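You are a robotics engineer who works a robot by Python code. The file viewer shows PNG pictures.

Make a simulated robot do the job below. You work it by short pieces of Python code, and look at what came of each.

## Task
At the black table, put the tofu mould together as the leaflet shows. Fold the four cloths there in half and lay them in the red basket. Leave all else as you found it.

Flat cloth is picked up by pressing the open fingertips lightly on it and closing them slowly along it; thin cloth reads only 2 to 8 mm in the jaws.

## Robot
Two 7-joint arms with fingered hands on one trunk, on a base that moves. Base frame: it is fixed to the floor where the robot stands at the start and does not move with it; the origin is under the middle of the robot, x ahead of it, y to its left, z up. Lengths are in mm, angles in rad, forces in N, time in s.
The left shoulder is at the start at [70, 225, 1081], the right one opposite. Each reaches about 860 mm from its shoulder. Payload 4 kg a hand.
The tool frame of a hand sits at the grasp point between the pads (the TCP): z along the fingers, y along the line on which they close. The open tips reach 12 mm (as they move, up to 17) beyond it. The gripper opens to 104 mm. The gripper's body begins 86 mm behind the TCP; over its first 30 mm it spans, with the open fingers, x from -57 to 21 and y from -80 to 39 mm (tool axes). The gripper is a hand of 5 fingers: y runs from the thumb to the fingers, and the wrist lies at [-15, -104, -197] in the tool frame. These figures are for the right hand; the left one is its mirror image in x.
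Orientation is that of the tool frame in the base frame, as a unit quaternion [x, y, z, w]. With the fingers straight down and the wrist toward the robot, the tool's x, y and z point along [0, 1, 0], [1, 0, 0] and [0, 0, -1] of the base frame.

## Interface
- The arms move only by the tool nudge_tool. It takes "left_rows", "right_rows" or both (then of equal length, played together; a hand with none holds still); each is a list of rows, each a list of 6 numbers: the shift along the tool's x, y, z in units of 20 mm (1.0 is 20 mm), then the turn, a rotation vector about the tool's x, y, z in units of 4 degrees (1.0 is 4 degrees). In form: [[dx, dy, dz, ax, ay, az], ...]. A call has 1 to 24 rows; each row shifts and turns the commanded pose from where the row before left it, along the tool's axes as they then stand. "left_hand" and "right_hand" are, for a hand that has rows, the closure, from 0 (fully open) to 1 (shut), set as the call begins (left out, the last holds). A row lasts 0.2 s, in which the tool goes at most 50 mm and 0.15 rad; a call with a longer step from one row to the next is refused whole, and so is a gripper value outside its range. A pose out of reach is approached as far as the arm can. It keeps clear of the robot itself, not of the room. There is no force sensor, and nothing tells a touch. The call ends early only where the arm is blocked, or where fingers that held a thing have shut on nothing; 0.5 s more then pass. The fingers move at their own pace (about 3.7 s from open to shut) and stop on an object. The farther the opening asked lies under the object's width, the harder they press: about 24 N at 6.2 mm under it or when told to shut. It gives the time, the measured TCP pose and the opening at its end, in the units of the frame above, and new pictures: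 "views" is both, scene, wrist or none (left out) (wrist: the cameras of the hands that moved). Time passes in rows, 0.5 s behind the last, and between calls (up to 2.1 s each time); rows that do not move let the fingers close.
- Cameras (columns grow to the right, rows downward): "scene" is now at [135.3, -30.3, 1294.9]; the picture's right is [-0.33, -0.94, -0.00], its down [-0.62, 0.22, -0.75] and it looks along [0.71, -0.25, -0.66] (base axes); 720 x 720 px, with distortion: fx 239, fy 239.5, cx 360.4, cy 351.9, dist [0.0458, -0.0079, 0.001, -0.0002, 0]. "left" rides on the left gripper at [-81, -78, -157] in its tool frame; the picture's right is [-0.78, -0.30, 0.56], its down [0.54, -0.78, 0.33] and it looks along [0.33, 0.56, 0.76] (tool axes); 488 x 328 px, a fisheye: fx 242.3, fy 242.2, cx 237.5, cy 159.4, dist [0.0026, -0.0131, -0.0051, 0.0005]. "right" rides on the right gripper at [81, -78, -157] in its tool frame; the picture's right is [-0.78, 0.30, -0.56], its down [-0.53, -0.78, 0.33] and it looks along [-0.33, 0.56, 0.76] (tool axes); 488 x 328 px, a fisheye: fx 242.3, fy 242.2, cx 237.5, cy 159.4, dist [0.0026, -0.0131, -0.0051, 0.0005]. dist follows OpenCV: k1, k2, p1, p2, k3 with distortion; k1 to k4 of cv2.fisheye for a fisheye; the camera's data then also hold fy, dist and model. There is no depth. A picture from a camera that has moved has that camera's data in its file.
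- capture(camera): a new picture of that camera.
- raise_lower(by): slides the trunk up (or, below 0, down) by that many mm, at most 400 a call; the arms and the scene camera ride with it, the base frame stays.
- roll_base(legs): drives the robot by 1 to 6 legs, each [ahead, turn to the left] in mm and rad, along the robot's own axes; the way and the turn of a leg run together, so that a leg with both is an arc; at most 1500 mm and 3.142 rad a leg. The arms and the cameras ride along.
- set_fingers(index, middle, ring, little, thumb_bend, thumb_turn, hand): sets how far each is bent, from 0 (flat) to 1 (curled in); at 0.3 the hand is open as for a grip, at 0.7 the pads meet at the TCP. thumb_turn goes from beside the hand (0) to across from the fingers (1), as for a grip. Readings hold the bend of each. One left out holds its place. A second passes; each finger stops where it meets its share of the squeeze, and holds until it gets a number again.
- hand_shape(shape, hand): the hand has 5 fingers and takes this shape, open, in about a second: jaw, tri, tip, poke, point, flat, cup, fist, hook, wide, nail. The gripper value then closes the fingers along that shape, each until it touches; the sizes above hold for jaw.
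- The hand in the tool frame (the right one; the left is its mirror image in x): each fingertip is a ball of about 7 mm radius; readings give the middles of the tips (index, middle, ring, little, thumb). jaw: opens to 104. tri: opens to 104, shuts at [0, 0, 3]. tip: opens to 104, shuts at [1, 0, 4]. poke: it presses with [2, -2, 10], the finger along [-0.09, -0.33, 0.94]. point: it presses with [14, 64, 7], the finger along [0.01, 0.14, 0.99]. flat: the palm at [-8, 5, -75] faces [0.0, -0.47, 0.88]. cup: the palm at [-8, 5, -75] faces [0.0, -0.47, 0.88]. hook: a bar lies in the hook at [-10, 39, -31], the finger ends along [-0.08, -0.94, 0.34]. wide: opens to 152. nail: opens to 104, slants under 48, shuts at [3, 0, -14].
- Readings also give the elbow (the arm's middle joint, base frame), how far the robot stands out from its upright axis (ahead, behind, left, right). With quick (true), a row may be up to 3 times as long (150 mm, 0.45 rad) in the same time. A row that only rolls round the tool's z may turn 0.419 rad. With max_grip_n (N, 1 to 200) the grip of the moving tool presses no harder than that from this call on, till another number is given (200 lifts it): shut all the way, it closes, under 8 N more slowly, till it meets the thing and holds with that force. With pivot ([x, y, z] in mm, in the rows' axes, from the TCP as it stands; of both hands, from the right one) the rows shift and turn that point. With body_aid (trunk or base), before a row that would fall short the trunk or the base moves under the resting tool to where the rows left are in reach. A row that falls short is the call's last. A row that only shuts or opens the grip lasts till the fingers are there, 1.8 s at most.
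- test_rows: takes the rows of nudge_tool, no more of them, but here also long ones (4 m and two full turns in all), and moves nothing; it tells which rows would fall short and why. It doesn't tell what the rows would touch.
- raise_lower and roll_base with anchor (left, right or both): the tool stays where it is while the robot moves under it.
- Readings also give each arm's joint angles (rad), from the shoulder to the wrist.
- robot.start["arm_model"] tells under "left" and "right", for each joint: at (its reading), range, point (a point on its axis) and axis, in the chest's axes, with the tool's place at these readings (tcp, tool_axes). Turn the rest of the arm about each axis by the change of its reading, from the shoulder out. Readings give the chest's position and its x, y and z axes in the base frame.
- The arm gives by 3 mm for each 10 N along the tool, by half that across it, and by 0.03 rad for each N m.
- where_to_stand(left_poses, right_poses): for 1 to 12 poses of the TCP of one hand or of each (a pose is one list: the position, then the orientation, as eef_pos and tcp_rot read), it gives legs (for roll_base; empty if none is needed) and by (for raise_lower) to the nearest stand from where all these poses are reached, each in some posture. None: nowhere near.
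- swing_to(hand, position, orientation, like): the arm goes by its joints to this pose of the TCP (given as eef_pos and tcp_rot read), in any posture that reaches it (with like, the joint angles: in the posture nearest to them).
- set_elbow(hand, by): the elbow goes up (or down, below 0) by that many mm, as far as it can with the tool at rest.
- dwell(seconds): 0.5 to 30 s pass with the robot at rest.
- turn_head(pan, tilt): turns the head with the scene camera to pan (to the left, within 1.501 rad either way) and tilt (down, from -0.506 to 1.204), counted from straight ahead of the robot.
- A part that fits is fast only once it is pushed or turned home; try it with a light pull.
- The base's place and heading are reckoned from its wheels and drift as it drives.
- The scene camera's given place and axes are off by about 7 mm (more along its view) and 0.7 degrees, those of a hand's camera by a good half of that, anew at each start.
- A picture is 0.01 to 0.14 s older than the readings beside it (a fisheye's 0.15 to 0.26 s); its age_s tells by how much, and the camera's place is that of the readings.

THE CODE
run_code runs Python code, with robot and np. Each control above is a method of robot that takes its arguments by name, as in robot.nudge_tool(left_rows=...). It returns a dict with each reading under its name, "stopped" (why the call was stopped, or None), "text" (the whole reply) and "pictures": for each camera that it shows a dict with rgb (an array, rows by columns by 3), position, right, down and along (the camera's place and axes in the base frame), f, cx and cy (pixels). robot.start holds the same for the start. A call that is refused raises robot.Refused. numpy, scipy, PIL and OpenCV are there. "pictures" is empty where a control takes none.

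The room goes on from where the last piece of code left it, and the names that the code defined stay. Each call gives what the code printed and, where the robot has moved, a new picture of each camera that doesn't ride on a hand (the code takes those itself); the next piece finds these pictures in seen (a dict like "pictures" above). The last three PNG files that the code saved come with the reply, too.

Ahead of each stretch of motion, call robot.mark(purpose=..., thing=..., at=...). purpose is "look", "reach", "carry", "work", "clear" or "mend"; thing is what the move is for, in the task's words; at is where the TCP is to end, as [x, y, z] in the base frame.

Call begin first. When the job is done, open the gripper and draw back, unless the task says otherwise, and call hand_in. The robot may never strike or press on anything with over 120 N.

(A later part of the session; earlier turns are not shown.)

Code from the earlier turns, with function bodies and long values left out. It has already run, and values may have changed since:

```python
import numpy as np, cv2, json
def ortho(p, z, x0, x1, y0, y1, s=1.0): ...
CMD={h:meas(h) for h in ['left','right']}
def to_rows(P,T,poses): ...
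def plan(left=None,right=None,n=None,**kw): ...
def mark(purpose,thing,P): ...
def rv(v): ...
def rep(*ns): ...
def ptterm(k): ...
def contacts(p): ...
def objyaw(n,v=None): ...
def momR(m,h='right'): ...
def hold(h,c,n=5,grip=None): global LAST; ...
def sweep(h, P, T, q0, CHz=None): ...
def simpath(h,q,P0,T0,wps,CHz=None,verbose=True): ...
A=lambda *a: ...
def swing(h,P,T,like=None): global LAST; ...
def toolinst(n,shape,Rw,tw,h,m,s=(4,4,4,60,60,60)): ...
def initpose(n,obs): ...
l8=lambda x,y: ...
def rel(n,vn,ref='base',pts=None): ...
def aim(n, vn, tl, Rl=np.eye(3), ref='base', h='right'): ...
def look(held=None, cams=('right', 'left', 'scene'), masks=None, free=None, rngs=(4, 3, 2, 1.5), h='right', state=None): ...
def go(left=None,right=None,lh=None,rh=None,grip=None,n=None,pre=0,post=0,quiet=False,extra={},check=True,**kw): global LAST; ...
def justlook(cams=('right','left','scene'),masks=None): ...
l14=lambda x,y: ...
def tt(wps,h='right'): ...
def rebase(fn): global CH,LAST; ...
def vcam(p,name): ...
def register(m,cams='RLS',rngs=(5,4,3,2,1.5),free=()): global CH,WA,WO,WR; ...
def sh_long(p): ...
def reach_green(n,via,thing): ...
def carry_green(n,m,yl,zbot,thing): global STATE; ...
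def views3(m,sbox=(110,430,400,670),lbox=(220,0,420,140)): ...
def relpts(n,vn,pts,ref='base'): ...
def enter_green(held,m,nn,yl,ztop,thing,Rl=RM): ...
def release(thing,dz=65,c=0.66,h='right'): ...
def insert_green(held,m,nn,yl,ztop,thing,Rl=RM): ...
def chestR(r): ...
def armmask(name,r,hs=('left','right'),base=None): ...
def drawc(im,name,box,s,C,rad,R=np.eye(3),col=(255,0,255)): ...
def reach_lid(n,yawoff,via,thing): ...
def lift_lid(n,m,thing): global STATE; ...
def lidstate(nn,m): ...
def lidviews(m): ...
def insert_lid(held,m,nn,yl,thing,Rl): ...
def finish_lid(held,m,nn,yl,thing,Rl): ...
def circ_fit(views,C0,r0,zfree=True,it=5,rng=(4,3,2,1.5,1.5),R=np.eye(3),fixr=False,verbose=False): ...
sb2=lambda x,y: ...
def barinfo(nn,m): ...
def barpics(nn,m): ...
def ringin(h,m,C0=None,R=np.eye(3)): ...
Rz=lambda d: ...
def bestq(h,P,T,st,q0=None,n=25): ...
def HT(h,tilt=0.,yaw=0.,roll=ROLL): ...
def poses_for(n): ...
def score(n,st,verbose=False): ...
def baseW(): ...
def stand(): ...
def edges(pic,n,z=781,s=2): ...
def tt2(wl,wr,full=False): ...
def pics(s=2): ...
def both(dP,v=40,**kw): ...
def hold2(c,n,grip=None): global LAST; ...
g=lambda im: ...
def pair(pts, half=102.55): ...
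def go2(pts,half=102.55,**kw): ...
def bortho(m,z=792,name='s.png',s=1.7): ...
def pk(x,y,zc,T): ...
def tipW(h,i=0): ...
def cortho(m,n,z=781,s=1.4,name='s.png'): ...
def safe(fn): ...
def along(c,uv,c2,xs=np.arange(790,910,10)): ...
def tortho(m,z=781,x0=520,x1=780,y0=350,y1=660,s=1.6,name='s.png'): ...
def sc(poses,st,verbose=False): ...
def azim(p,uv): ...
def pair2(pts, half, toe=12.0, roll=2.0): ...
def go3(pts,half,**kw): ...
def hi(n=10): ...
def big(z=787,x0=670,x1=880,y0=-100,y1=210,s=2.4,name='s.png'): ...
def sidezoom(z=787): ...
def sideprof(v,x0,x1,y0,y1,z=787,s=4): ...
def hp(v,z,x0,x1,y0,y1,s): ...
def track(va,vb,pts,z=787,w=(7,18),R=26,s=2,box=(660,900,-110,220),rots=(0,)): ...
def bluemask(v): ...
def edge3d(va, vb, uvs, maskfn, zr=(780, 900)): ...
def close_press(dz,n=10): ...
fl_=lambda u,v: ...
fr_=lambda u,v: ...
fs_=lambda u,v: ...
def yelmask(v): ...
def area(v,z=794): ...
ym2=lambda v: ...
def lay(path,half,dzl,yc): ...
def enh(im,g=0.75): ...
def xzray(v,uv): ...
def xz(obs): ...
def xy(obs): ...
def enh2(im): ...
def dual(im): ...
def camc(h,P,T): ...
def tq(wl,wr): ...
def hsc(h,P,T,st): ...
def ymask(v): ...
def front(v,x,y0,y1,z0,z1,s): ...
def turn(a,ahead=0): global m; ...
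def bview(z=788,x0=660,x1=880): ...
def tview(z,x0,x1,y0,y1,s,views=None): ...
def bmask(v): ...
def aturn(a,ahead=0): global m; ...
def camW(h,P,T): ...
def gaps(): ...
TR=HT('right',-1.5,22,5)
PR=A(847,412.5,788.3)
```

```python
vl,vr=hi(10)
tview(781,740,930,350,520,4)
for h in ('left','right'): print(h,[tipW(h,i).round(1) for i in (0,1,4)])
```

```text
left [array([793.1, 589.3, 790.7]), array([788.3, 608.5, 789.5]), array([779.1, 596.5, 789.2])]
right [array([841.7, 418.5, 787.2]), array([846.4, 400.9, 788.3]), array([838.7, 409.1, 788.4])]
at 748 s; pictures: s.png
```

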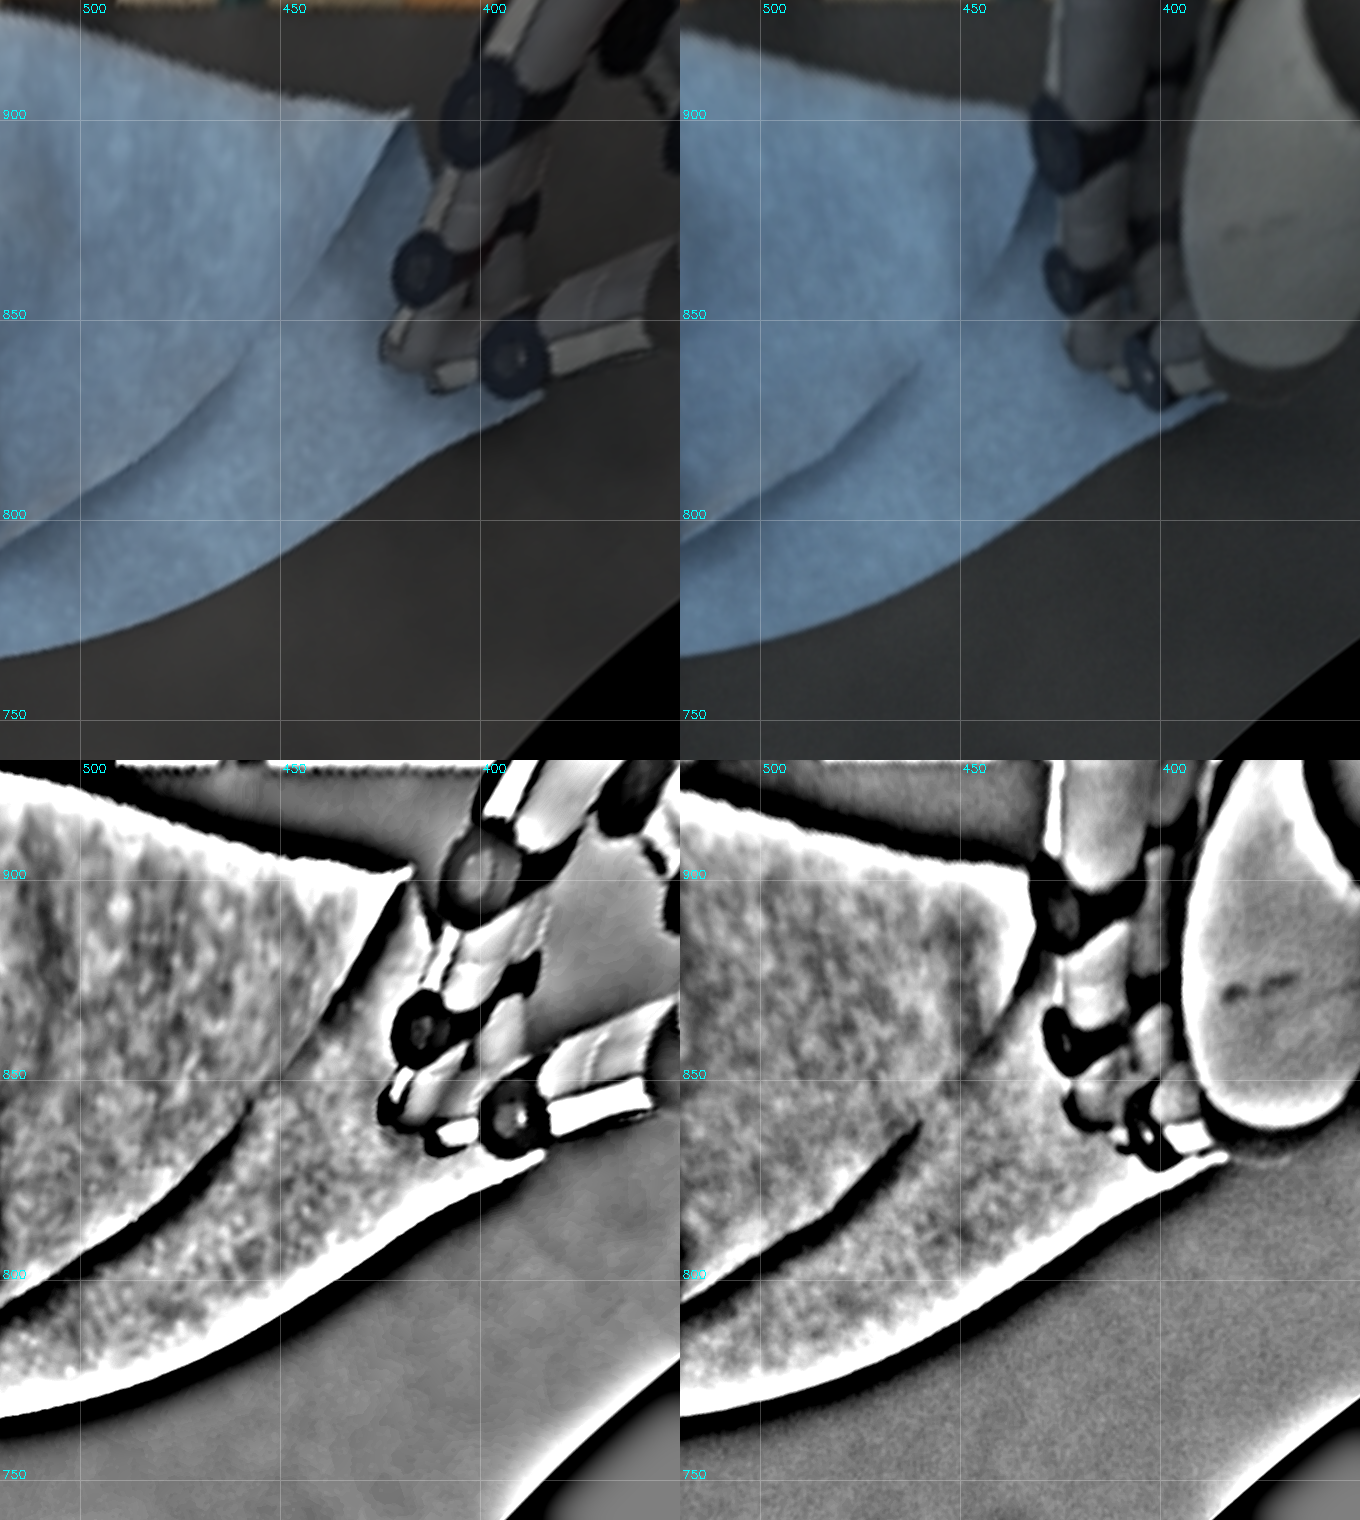

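```python
TR=HT('right',-1.2,22,3)
PR=A(859,422,789.5)
print(np.linalg.norm(camW('left',*CMD['left'])-camW('right',PR,TR)))
mark('mend','blue cloth',PR)
go(right=[(A(846,412,798),CMD['right'][1],6)],quiet=True,check=False)
go(right=[(A(852,414,798),TR,3),(A(859,422,797.5),TR,3)],rh=0.49,post=4,quiet=True)
go(right=[(PR,TR,4)],post=1,check=False)
print([tipW('right',i).round(1) for i in (0,1,4)]); gaps()
m=pics(); vl,vr=hi(6)
tview(781,740,930,350,520,4)
```

```text
75.0682601295692
t 749.5 stopped stopped in row 3 (right hand): the held thing left the tool; the commanded pose is now the measured one
right P [847.2 411.4 795.7] err [ 1.2 -0.6 -2.3] rot err(deg,W) [-0.1, -0.17, 0.05] open 0.0 q [1.36, 0.24, -2.06, 1.07, 1.07, -0.42, 0.95] elbow [ 569.  157. 1153.]
Traceback (most recent call last):
  File "code323", line 5, in <module>
    go(right=[(A(846,412,798),CMD['right'][1],6)],quiet=True,check=False)
    ~~^^^^^^^^^^^^^^^^^^^^^^^^^^^^^^^^^^^^^^^^^^^^^^^^^^^^^^^^^^^^^^^^^^^
  File "code33", line 24, in go
    raise RuntimeError('ended early: '+str(r['stopped'])+'\n'+r['text'])
RuntimeError: ended early: stopped in row 3 (right hand): the held thing left the tool; the commanded pose is now the measured one
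time_s: 749.5
left_eef_pos: [959.0, -36.2, 791.6]
left_tcp_rot: [0.563, 0.825, -0.014, 0.043]
left_opening: 0.0
left_shape: tri
left_bend: [0.72, 0.74, 1.0, 1.0, 0.62, 1.0]
left_fingertips: [[-10.0, -2.8, 1.6], [9.6, -6.0, 1.0], [24.6, -4.3, -65.9], [37.5, -4.3, -70.5], [-2.2, -16.1, 2.1]]
left_joint angles: [0.846, 0.604, -1.265, 1.501, 0.41, -0.99, 1.199]
left_elbow: [581.0, 103.0, 1048.0]
right_eef_pos: [1062.3, -201.5, 795.7]
right_tcp_rot: [0.431, 0.901, 0.031, -0.032]
right_opening: 0.0
right_shape: tri
right_bend: [0.71, 0.74, 1.0, 1.0, 0.67, 1.0]
right_fingertips: [[10.7, -1.4, 2.9], [-8.8, -6.2, -1.1], [-24.8, -4.6, -65.9], [-36.0, -5.7, -70.8], [0.9, -3.0, -1.0]]
right_joint angles: [1.36, 0.241, -2.058, 1.068, 1.073, -0.415, 0.951]
right_elbow: [869.0, -525.0, 1153.0]
right joints allow a turn about the tool's z of: [1.396, 0.0]
trunk travel left (down, up): [-725.0, 215.0]
robot x, y, heading: [419.0, -358.0, 0.283]
stands out: [710.0, 270.0, 470.0, 370.0]
chest position: [418.4, -358.5, 1230.3]
chest axes: [[0.9595, 0.2818, 0.0003], [-0.2818, 0.9595, 0.0], [-0.0003, -0.0001, 1.0]]
head pan, tilt: [0.002, 0.85]
stopped in row 3 (right hand): the held thing left the tool; the commanded pose is now the measured one
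at 749 s; pictures: scene
```

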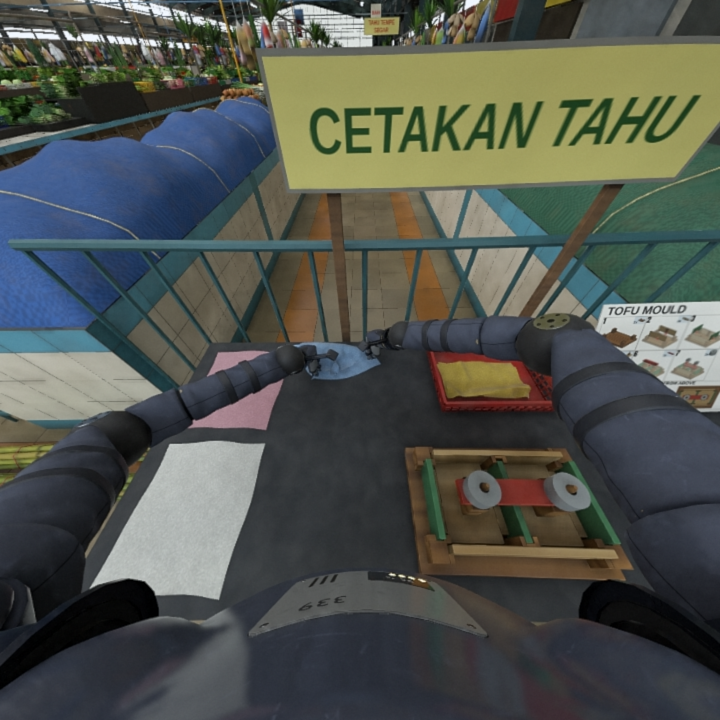

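```python
go(right=[(A(852,414,798),TR,3),(A(859,422,797.5),TR,3)],rh=0.49,post=4,quiet=True)
go(right=[(PR,TR,4)],post=1,check=False)
print([tipW('right',i).round(1) for i in (0,1,4)]); gaps()
m=pics(); vl,vr=hi(6)
tview(781,740,930,350,520,4)
```

```text
t 753.2 stopped None
right P [858.7 422.4 792.3] err [-0.3  0.4  2.8] rot err(deg,W) [-0.14, -0.2, 0.14] open 53.6 q [1.34, 0.17, -2.06, 0.96, 1.14, -0.44, 0.87] elbow [ 572.  180. 1147.]
[array([887.3, 442.7, 789. ]), array([893. , 426.2, 788.9]), array([825.8, 409. , 788.6])]
left gap idx 12.4 mid 9.2 open 0.0 [[-10.0, -2.8, 1.6], [9.6, -6.0, 1.0], [-1.6, -15.2, 1.9]]
right gap idx 69.7 mid 68.7 open 53.6 [[7.8, 34.1, 4.5], [-9.6, 33.1, 3.7], [-0.2, -35.6, 2.9]]
at 753 s; pictures: scene, l.png, r.png, s.png
```

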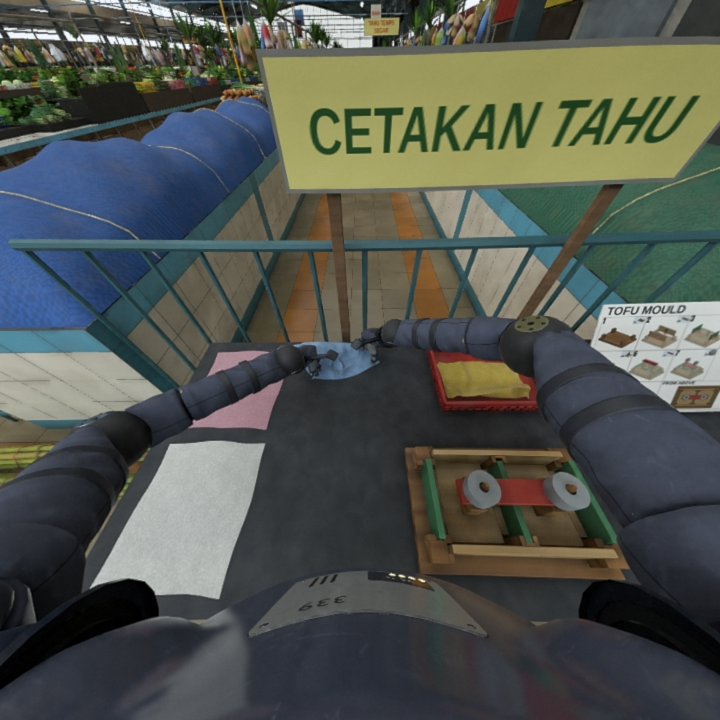

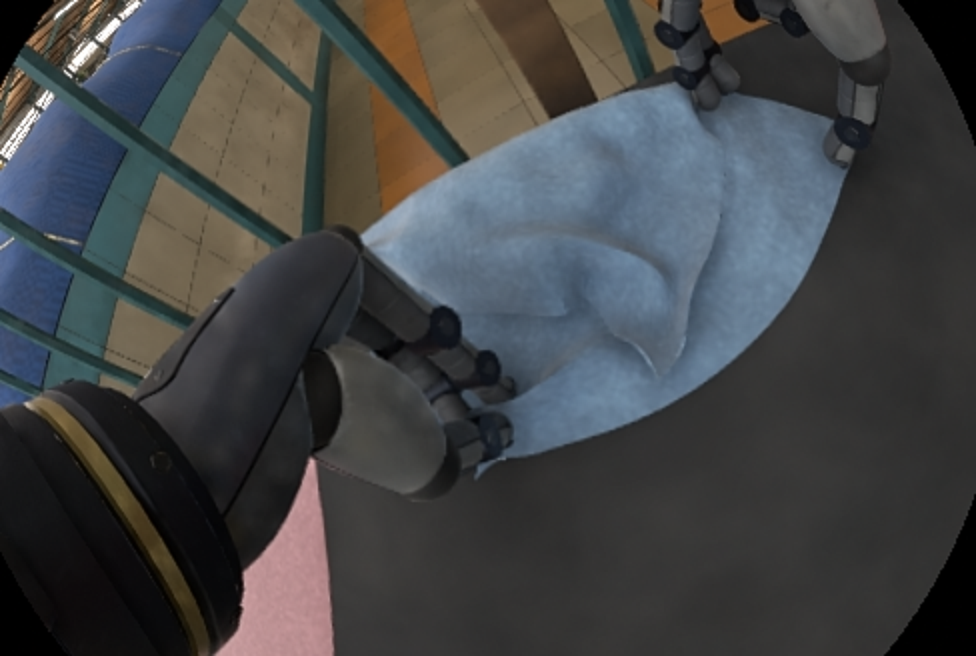

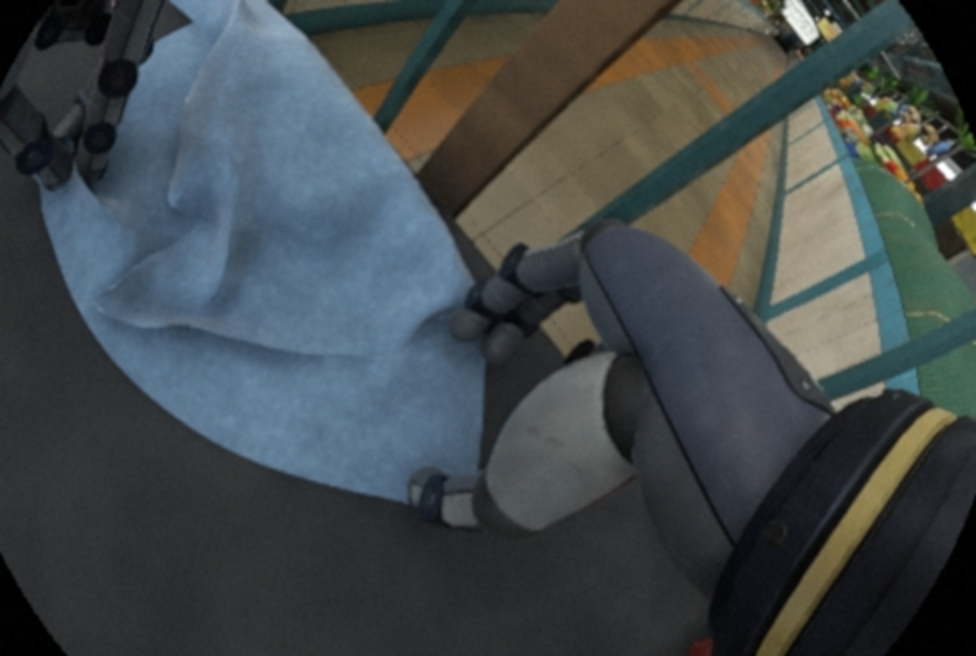

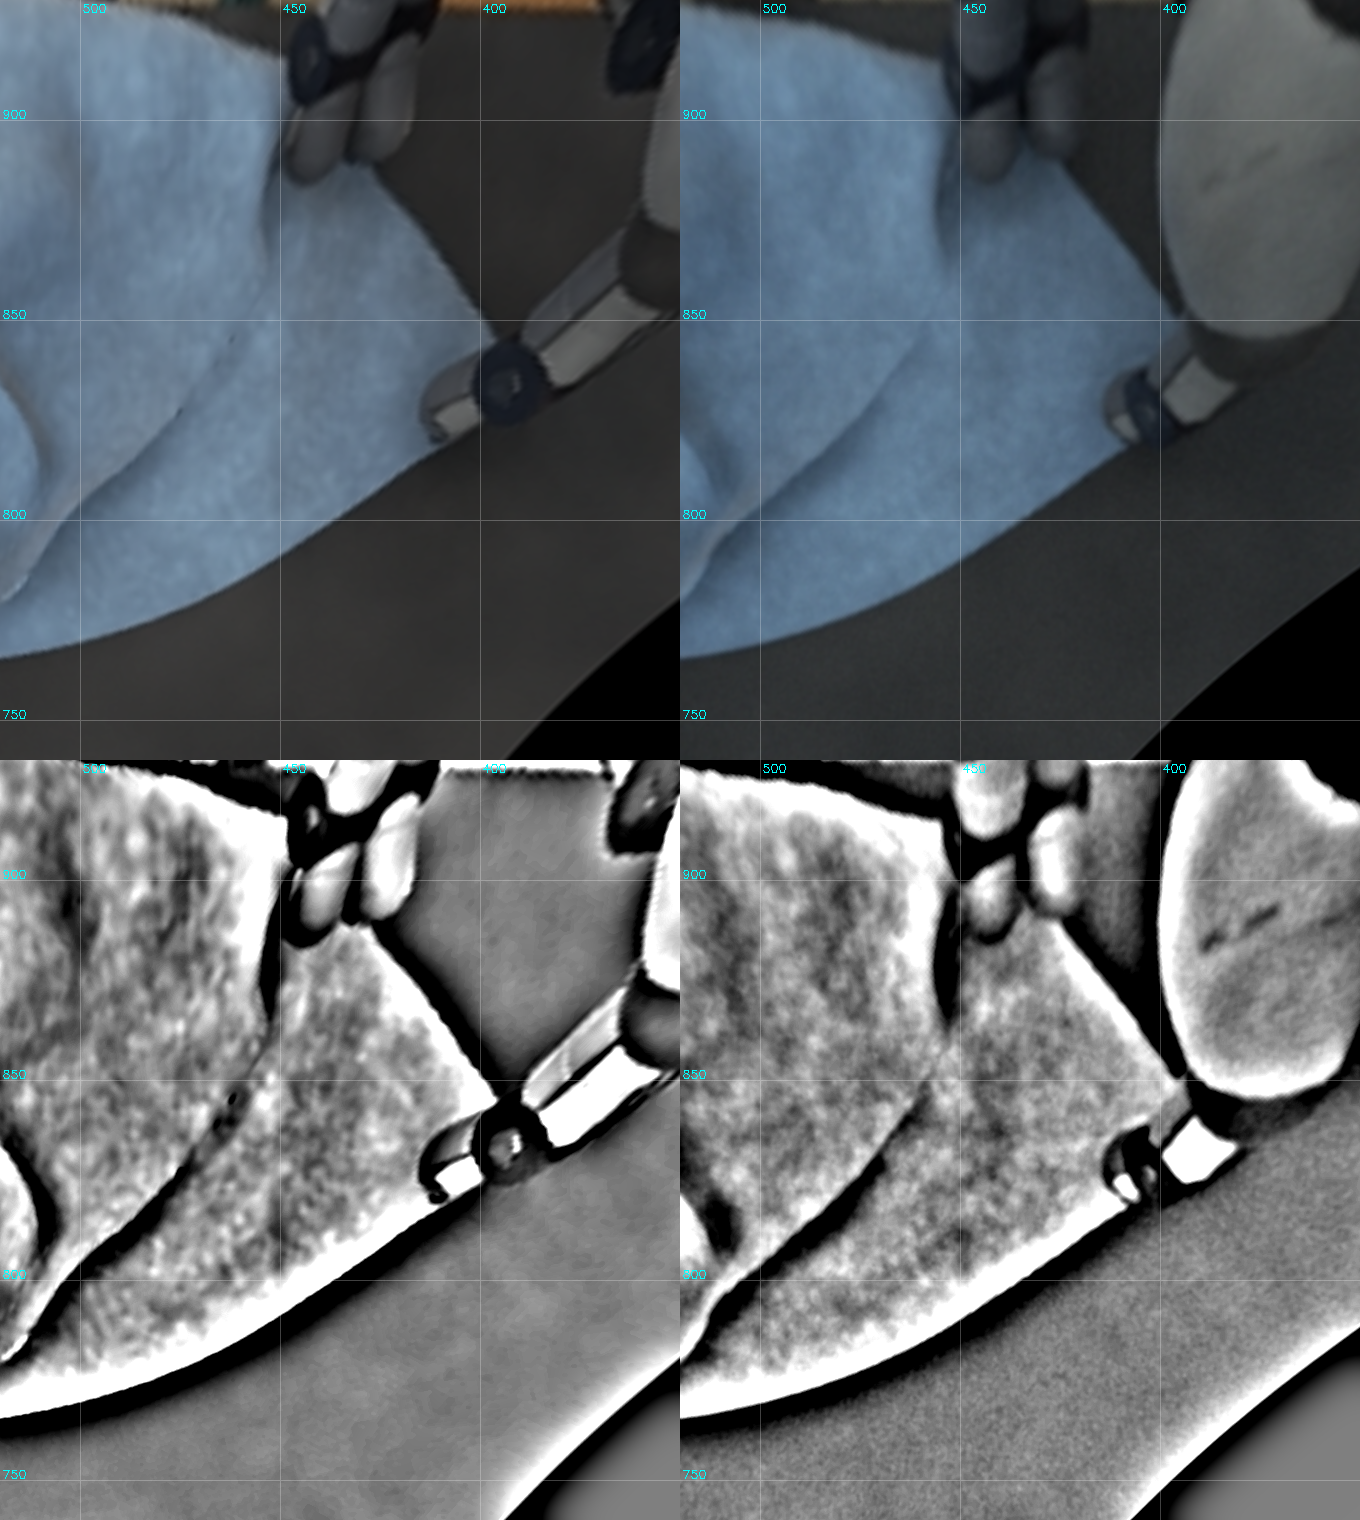

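```python
go(right=[(PR-A(0,0,1.5),TR,5)],rh=1.0,post=10,check=False)
gaps(); m=pics()
```

```text
t 755.9 stopped None
right P [859.3 422.  789.1] err [0.3 0.  1.1] rot err(deg,W) [-0.06, -0.28, 0.14] open 0.6 q [1.34, 0.17, -2.06, 0.96, 1.13, -0.43, 0.87] elbow [ 571.  182. 1145.]
left gap idx 12.4 mid 9.2 open 0.0 [[-10.0, -2.8, 1.6], [9.6, -6.0, 1.0], [-1.6, -15.2, 1.9]]
right gap idx 4.0 mid 6.9 open 0.6 [[8.0, -4.9, 2.4], [-8.0, -2.0, -1.2], [-1.1, -8.9, 0.3]]
at 756 s; pictures: scene, l.png, r.png
```

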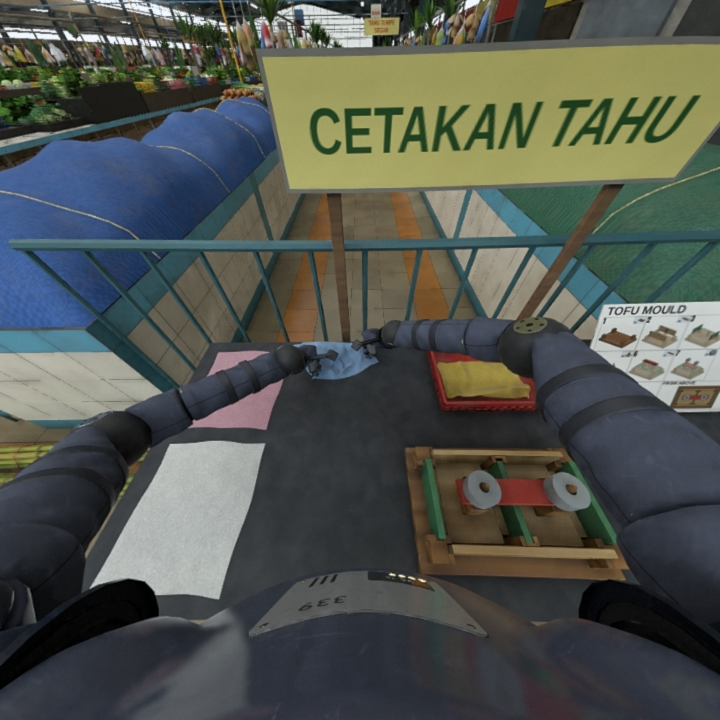

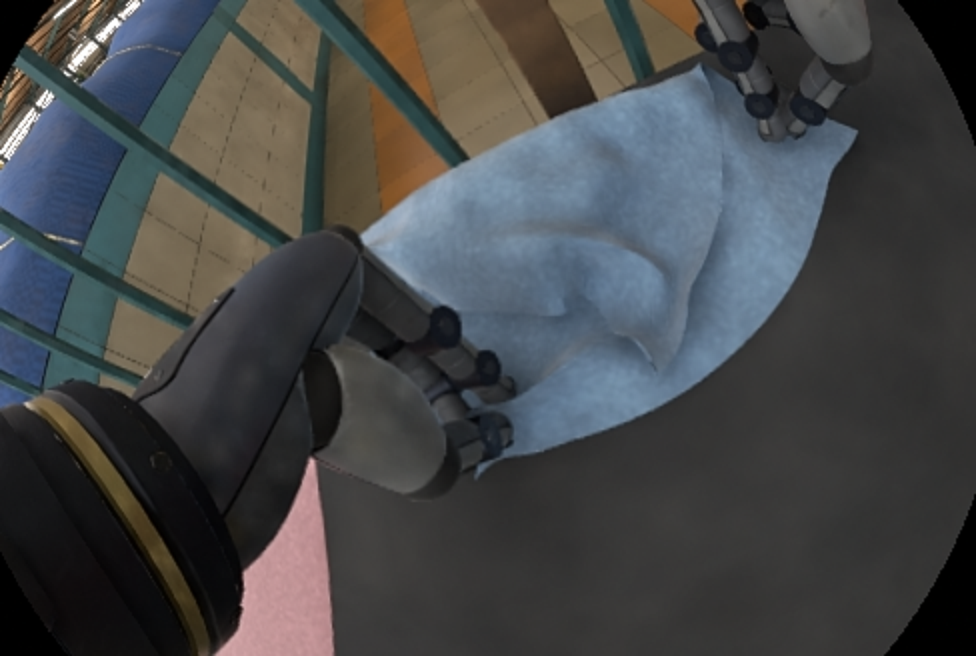

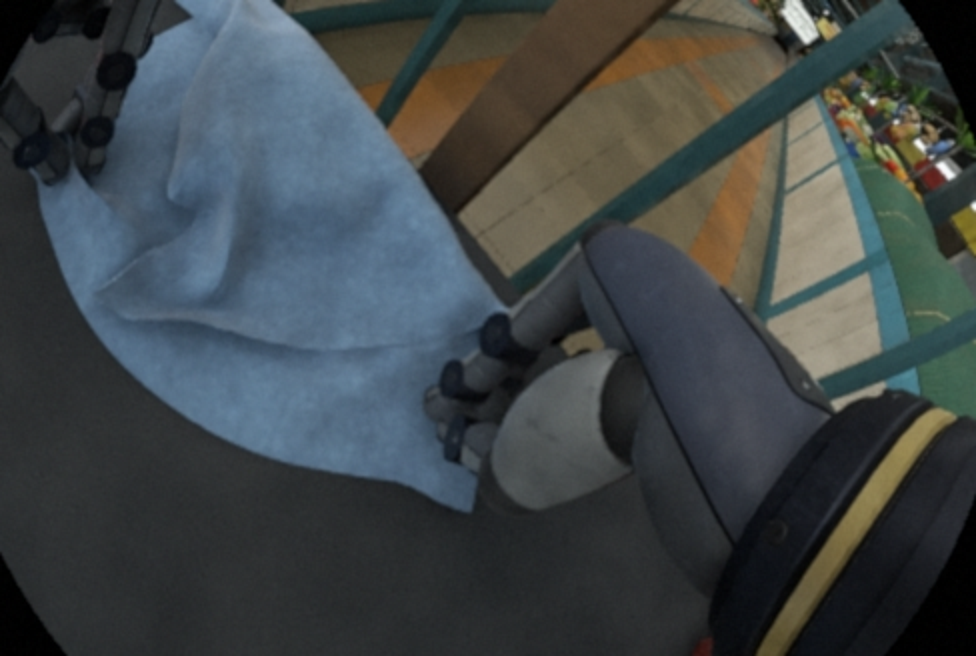

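```python
vl,vr=hi(16)
def contour(v,z,x0,x1,y0,y1,s=4):
    o=ortho(v,z,x0,x1,y0,y1,s).astype(float)
    b=o[...,2]-o[...,0]
    b=cv2.GaussianBlur(b,(0,0),2)
    return o,b
o,b=contour(vl,781,740,930,360,620)
o2,b2=contour(vr,781,740,930,360,620)
import matplotlib
matplotlib.use('Agg')
import matplotlib.pyplot as plt
from scipy.ndimage import gaussian_filter1d as g1
fig,ax=plt.subplots(2,1,figsize=(14,12))
for bb,oo,c in ((b,o,'b'),(b2,o2,'r')):
    g=cv2.GaussianBlur(oo[...,2],(0,0),2)
    ys=[];xs=[]
    for j in range(bb.shape[1]):
        col=g[::-1,j]
        idx=np.where(bb[::-1,j]>20)[0]
        if len(idx)==0 or idx[0]<12: continue
        i0=idx[0]; seg=col[i0-10:i0+10]; d=np.diff(seg); d=np.clip(d,0,None)**2
        if d.sum()<=0: continue
        xs.append(740+(i0-10+0.5+(d*np.arange(len(d))).sum()/d.sum())/4); ys.append(620-j/4)
    xs=np.array(xs);ys=np.array(ys)
    ax[0].plot(ys,xs,c)
    sl=np.degrees(np.arctan(np.gradient(g1(xs,6))/np.gradient(g1(ys,6))))
    ax[1].plot(ys,sl,c)
ax[0].set_aspect('equal'); ax[1].set_ylim(-50,20)
for a in ax: a.invert_xaxis(); a.grid()
plt.savefig('s.png')
```

```text
Traceback (most recent call last):
  File "code326", line 9, in <module>
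    import matplotlib
ModuleNotFoundError: No module named 'matplotlib'
at 756 s; pictures: none, as the robot has not moved
```

```python
from scipy.ndimage import gaussian_filter1d as g1
res=[]
for bb,oo,c in ((b,o,'b'),(b2,o2,'r')):
    g=cv2.GaussianBlur(oo[...,2],(0,0),2)
    ys=[];xs=[]
    for j in range(bb.shape[1]):
        col=g[::-1,j]
        idx=np.where(bb[::-1,j]>20)[0]
        if len(idx)==0 or idx[0]<12: continue
        i0=idx[0]; seg=col[i0-10:i0+10]; d=np.diff(seg); d=np.clip(d,0,None)**2
        if d.sum()<=0: continue
        xs.append(740+(i0-10+0.5+(d*np.arange(len(d))).sum()/d.sum())/4); ys.append(620-j/4)
    xs=np.array(xs);ys=np.array(ys)
    sl=np.degrees(np.arctan(np.gradient(g1(xs,6))/np.gradient(g1(ys,6))))
    res.append((ys,xs,sl))
for y in range(384,590,4):
    print(y,*['%6.1f %6.1f |'%(np.interp(y,ys[::-1],xs[::-1]),np.interp(y,ys[::-1],sl[::-1])) for ys,xs,sl in res])
tview(781,740,940,360,620,3)
```

```text
384  832.1  -28.4 |  832.8  -27.2 |
388  832.1  -28.4 |  832.8  -27.2 |
392  831.7  -28.5 |  830.8  -27.9 |
396  829.5  -27.1 |  828.9  -23.6 |
400  827.7  -23.3 |  827.1  -22.8 |
404  826.1  -17.7 |  825.7  -14.4 |
408  824.9  -20.2 |  824.6  -20.0 |
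412  823.4  -19.0 |  823.1  -23.9 |
416  821.8  -25.0 |  821.0  -29.3 |
420  819.6  -33.7 |  818.2  -39.3 |
424  816.7  -39.8 |  814.8  -40.2 |
428  813.1  -40.5 |  811.5  -40.2 |
432  809.7  -40.5 |  808.2  -40.0 |
436  806.2  -38.9 |  804.7  -38.7 |
440  803.2  -38.7 |  801.6  -39.8 |
444  800.1  -39.0 |  798.3  -39.0 |
448  796.7  -39.4 |  795.2  -37.0 |
452  793.7  -35.7 |  792.3  -33.7 |
456  790.9  -33.8 |  789.6  -32.2 |
460  788.3  -30.8 |  787.2  -29.6 |
464  785.9  -28.8 |  785.1  -29.0 |
468  783.7  -28.1 |  782.9  -27.2 |
472  781.8  -26.0 |  780.9  -25.3 |
476  779.9  -24.1 |  779.2  -21.6 |
480  778.2  -23.5 |  777.4  -22.6 |
484  776.5  -21.1 |  776.0  -19.7 |
488  775.1  -19.3 |  774.6  -19.7 |
492  773.7  -16.9 |  773.2  -17.4 |
496  772.4  -17.1 |  772.1  -17.4 |
500  771.2  -15.6 |  770.9  -15.3 |
504  770.1  -15.5 |  769.8  -14.3 |
508  769.2  -13.0 |  768.7  -13.3 |
512  768.2  -13.3 |  767.9  -11.0 |
516  767.3  -10.1 |  767.2   -9.7 |
520  766.6   -9.8 |  766.6   -7.3 |
524  766.1   -6.3 |  766.1   -6.2 |
528  765.7   -5.5 |  765.7   -4.9 |
532  765.3   -4.7 |  765.4   -4.1 |
536  765.0   -1.2 |  765.2   -0.3 |
540  765.0   -0.5 |  765.2   -1.2 |
544  764.9   -1.8 |  765.2    1.1 |
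548  765.0    2.8 |  765.3    3.1 |
552  765.2    2.7 |  765.6    3.8 |
556  765.4    3.8 |  765.9    5.1 |
560  765.7    4.3 |  766.2    4.7 |
564  766.0    5.3 |  766.5    4.8 |
568  766.6    5.5 |  766.9    3.8 |
572  766.6    1.9 |  767.1    2.9 |
576  766.9    3.1 |  767.3    3.3 |
580  767.0    0.2 |  767.5    5.1 |
584  767.3    9.4 |  768.0    9.4 |
588  768.0   12.5 |  769.0   12.9 |
at 756 s; pictures: s.png
```

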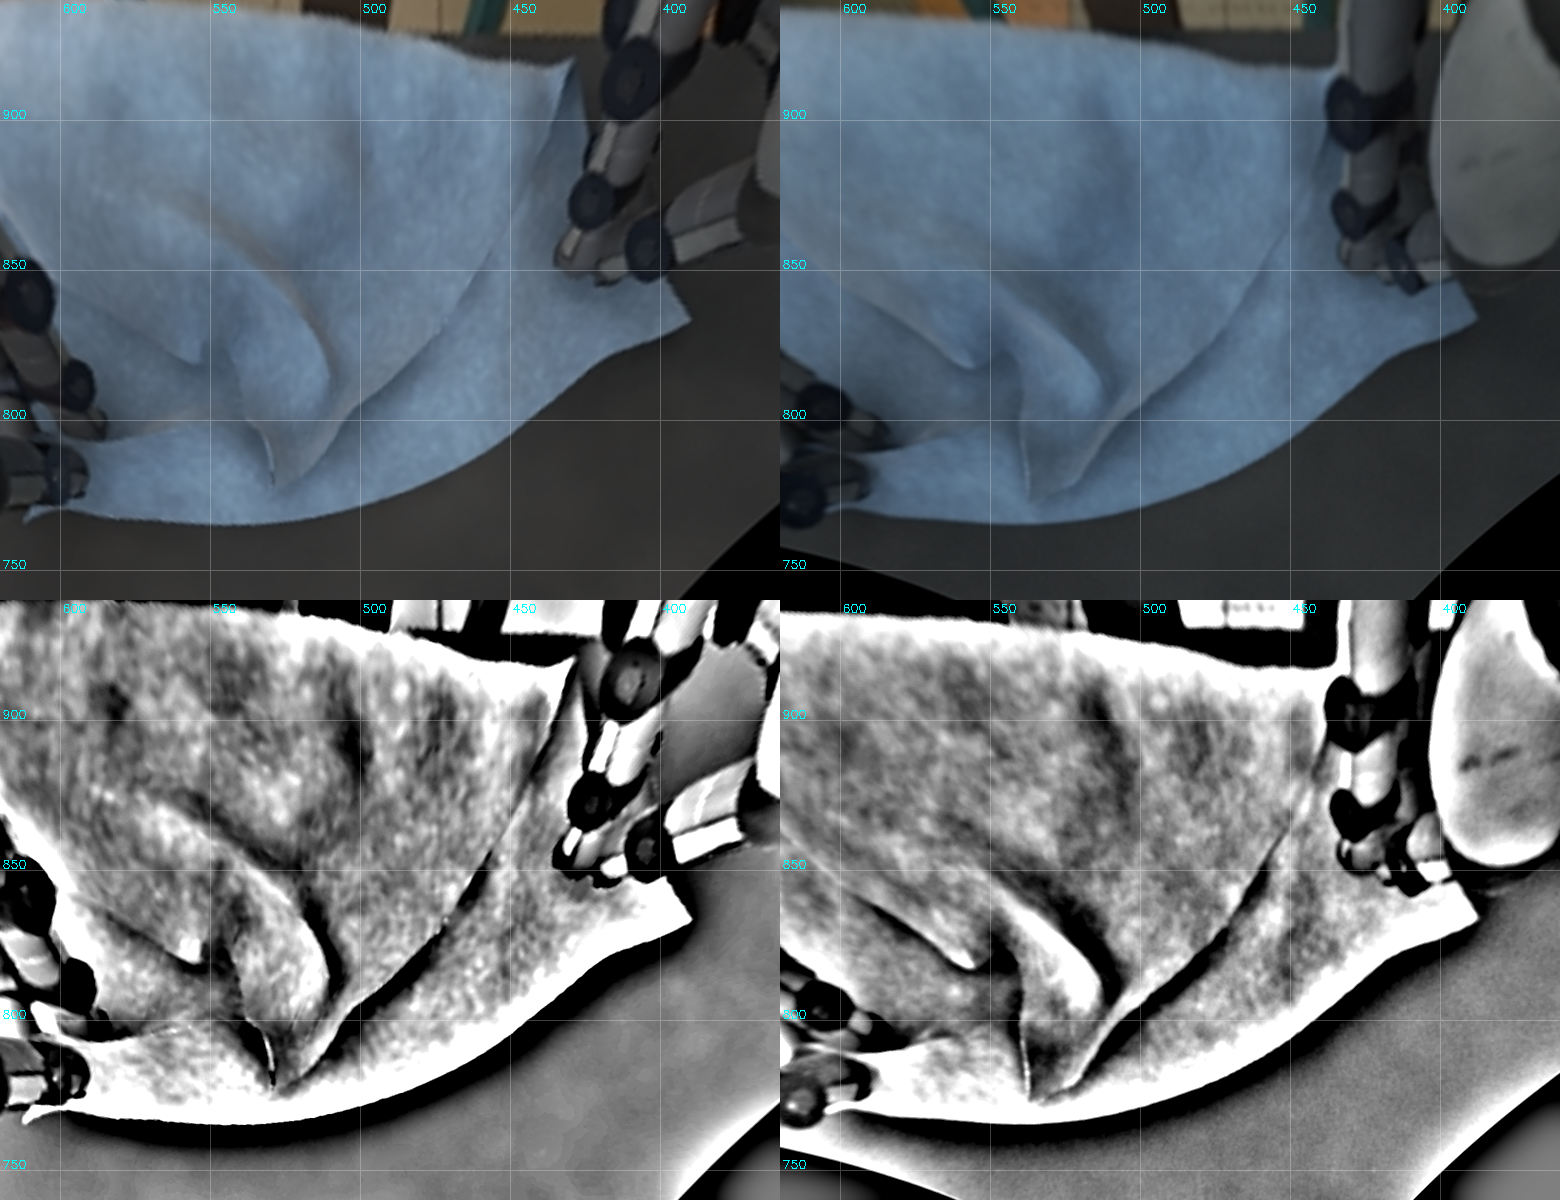

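```python
TR=HT('right',-1.2,27,3)
PR=A(850,419,790)
print(np.linalg.norm(camW('left',*CMD['left'])-camW('right',PR,TR)))
w=[(A(856,420,798),CMD['right'][1],6),(A(848,416,798),TR,3),(A(850,419,797.5),TR,2)]
t=robot.test_rows(right_rows=to_rows(*CMD['right'],plan(right=w+[(PR,TR,4)])[1]['right']))['text']; print(t[:300])
if 'every row is in reach' in t:
    mark('mend','blue cloth',PR)
    go(right=w,rh=0.43,post=3,quiet=True,check=False)
    go(right=[(PR,TR,4)],post=1,check=False)
    print([tipW('right',i).round(1) for i in (0,1,4)]); gaps()
    m=pics(); vl,vr=hi(6)
    tview(781,740,930,350,520,4)
```

```text
81.74870850312598
every row is in reach
right fingertips at the last pose, as now bent (base frame): [[1053.0, -191.0, 789.0], [1066.0, -201.0, 791.0], [1076.0, -220.0, 852.0], [1084.0, -228.0, 858.0], [1057.0, -201.0, 791.0]]
t 760.0 stopped None
right P [849.4 418.5 791.5] err [-0.6 -0.5  1.5] rot err(deg,W) [-0.24, 0.06, -0.19] open 58.3 q [1.35, 0.21, -2.06, 1.01, 1.2, -0.4, 0.74] elbow [ 570.  168. 1149.]
[array([878.1, 443.7, 789. ]), array([886.3, 427.4, 788.4]), array([815.6, 401.5, 787.6])]
left gap idx 12.4 mid 9.2 open 0.0 [[-10.0, -2.8, 1.6], [9.6, -6.0, 1.0], [-1.6, -15.2, 1.9]]
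right gap idx 74.8 mid 74.8 open 58.3 [[9.3, 36.9, 3.6], [-8.9, 36.9, 3.3], [-0.1, -37.9, 3.2]]
at 760 s; pictures: scene, l.png, r.png, s.png
```

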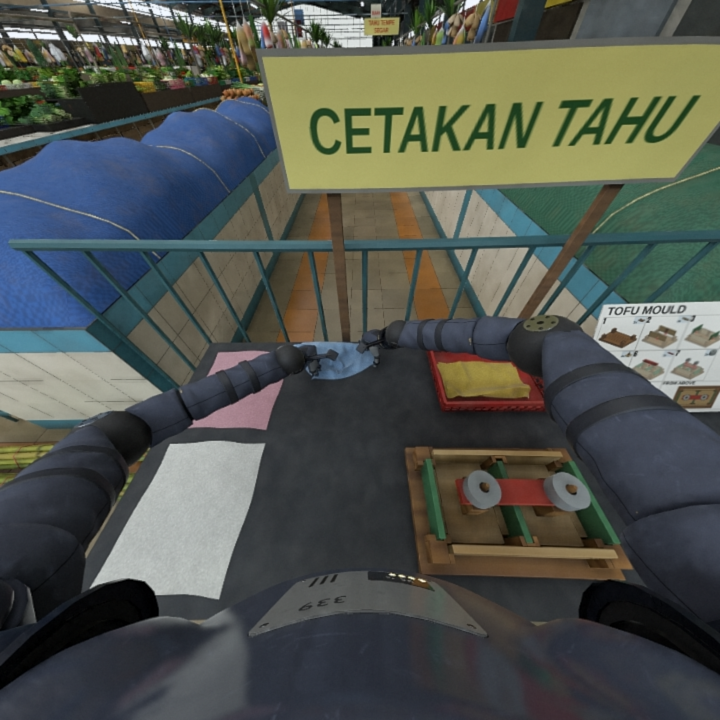

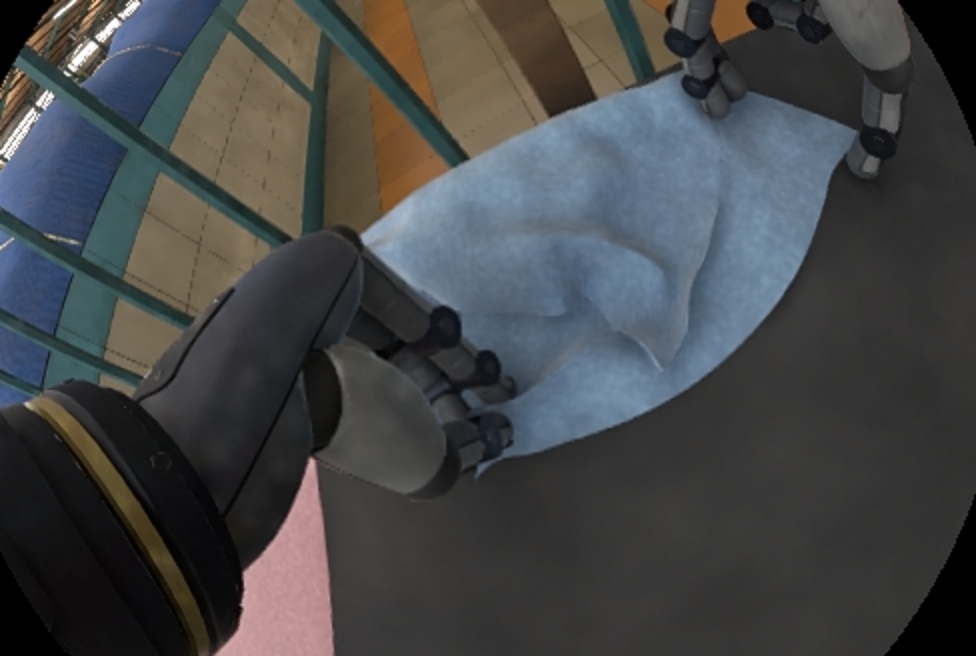

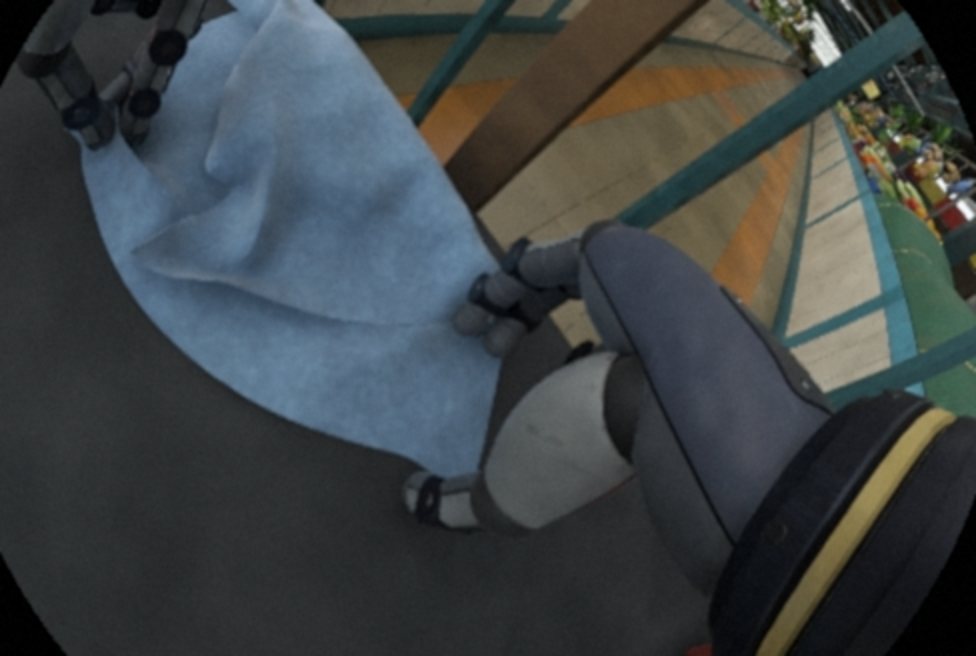

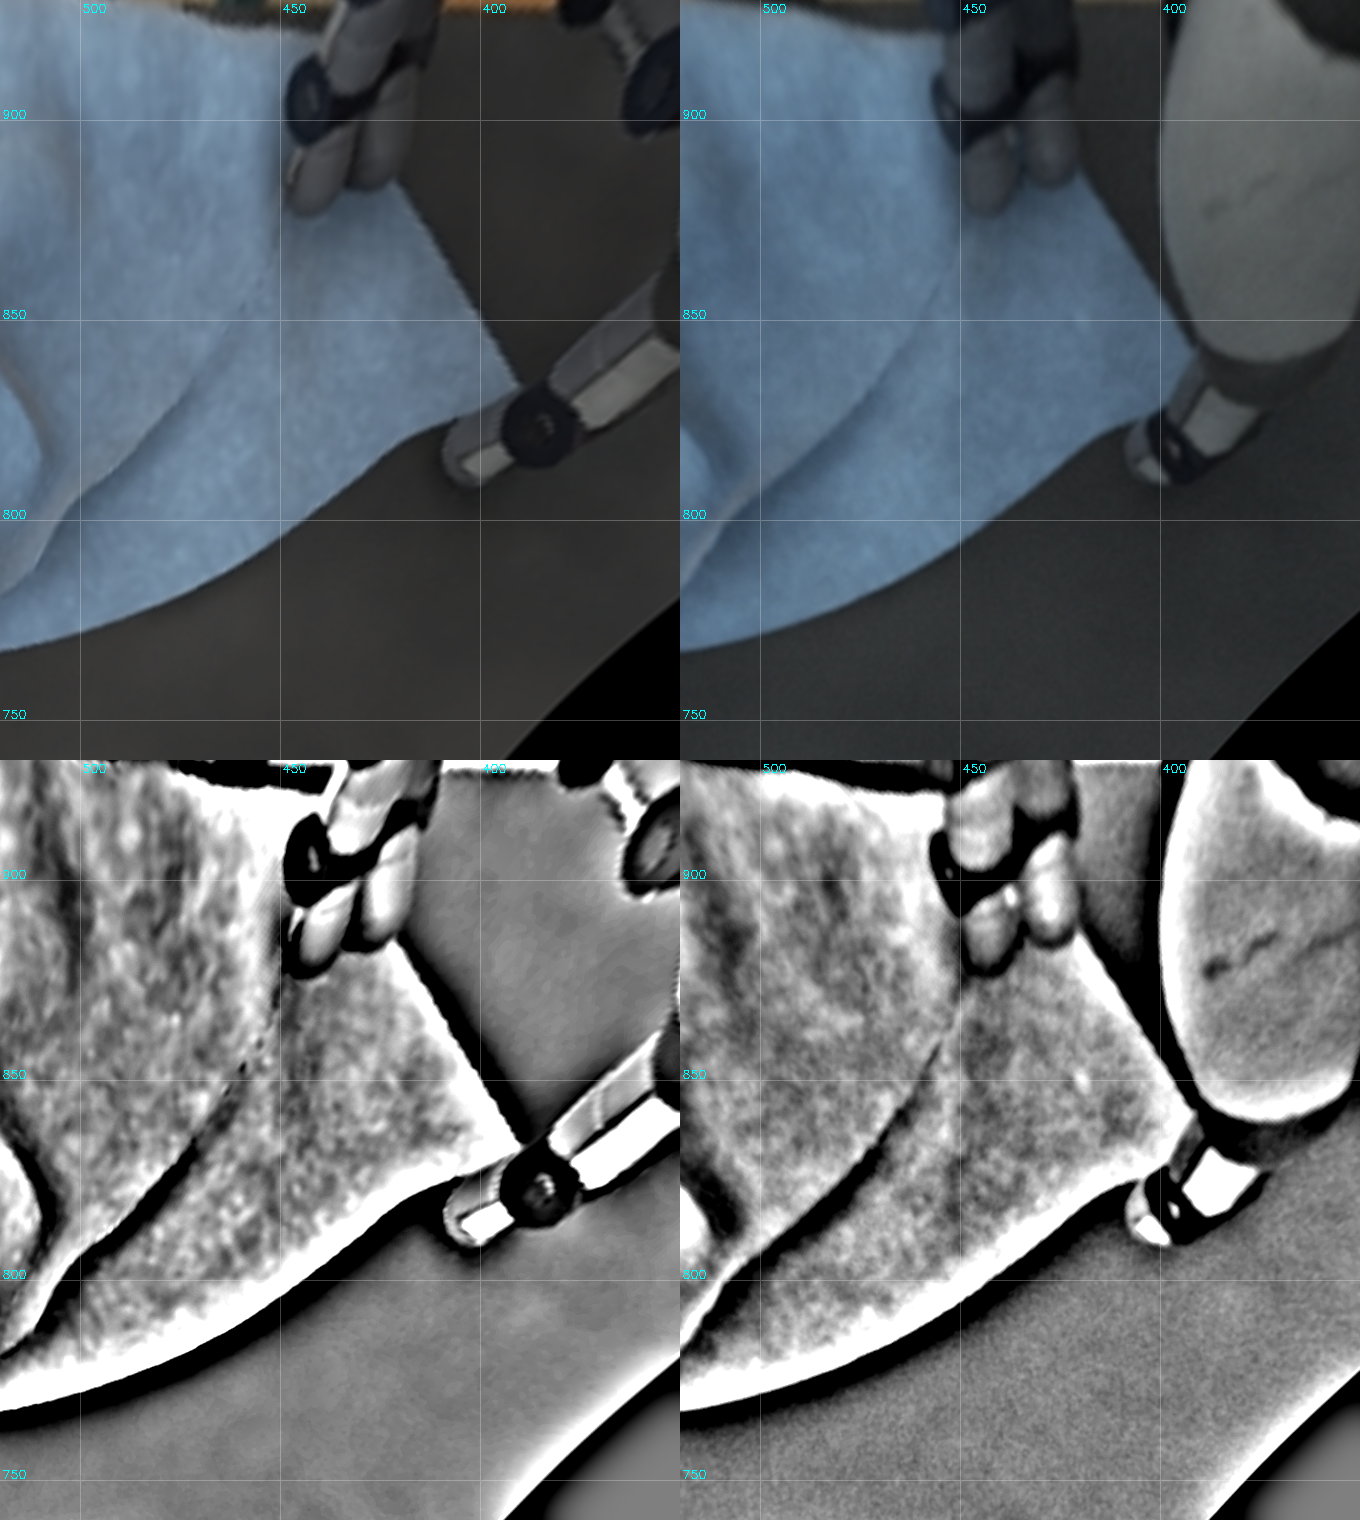

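```python
go(right=[(PR+A(-2,-1,-1.5),TR,1)],rh=0.66,post=3,check=False)
print([tipW('right',i).round(1) for i in (0,1,4)]); gaps(); m=pics()
```

```text
t 762.6 stopped stopped in row 5 (right hand): the held thing left the tool; the commanded pose is now the measured one
right P [847.7 417.  791.7] err [-0.3 -1.   3.2] rot err(deg,W) [-0.06, -0.09, -0.19] open 39.4 q [1.35, 0.22, -2.05, 1.02, 1.18, -0.4, 0.76] elbow [ 570.  166. 1150.]
Traceback (most recent call last):
  File "code329", line 1, in <module>
    go(right=[(PR+A(-2,-1,-1.5),TR,1)],rh=0.66,post=3,check=False)
    ~~^^^^^^^^^^^^^^^^^^^^^^^^^^^^^^^^^^^^^^^^^^^^^^^^^^^^^^^^^^^^
  File "code33", line 24, in go
    raise RuntimeError('ended early: '+str(r['stopped'])+'\n'+r['text'])
RuntimeError: ended early: stopped in row 5 (right hand): the held thing left the tool; the commanded pose is now the measured one
time_s: 762.6
left_eef_pos: [958.6, -36.2, 791.6]
left_tcp_rot: [0.562, 0.826, -0.014, 0.043]
left_opening: 0.0
left_shape: tri
left_bend: [0.72, 0.74, 1.0, 1.0, 0.63, 1.0]
left_fingertips: [[-10.0, -2.8, 1.6], [9.6, -6.0, 1.0], [24.6, -4.3, -65.9], [37.5, -4.3, -70.5], [-1.6, -15.2, 1.9]]
left_joint angles: [0.846, 0.604, -1.265, 1.499, 0.408, -0.99, 1.199]
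left_elbow: [581.0, 103.0, 1048.0]
right_eef_pos: [1061.2, -196.0, 791.7]
right_tcp_rot: [0.394, 0.919, 0.02, -0.019]
right_opening: 39.4
right_shape: tri
right_bend: [0.56, 0.54, 0.95, 0.96, 0.54, 1.0]
right_fingertips: [[9.0, 24.8, 4.3], [-8.3, 28.2, 4.2], [-24.9, -6.9, -56.4], [-36.8, -7.7, -62.1], [0.0, -28.4, 2.5]]
right_joint angles: [1.349, 0.215, -2.054, 1.019, 1.183, -0.401, 0.759]
right_elbow: [867.0, -516.0, 1150.0]
right joints allow a turn about the tool's z of: [1.396, 0.0]
trunk travel left (down, up): [-726.0, 214.0]
robot x, y, heading: [419.0, -358.0, 0.283]
stands out: [730.0, 270.0, 470.0, 360.0]
chest position: [417.8, -358.6, 1230.4]
chest axes: [[0.9595, 0.2819, 0.0007], [-0.2819, 0.9595, -0.0001], [-0.0007, -0.0001, 1.0]]
head pan, tilt: [0.002, 0.85]
stopped in row 5 (right hand): the held thing left the tool; the commanded pose is now the measured one
at 763 s; pictures: scene
```

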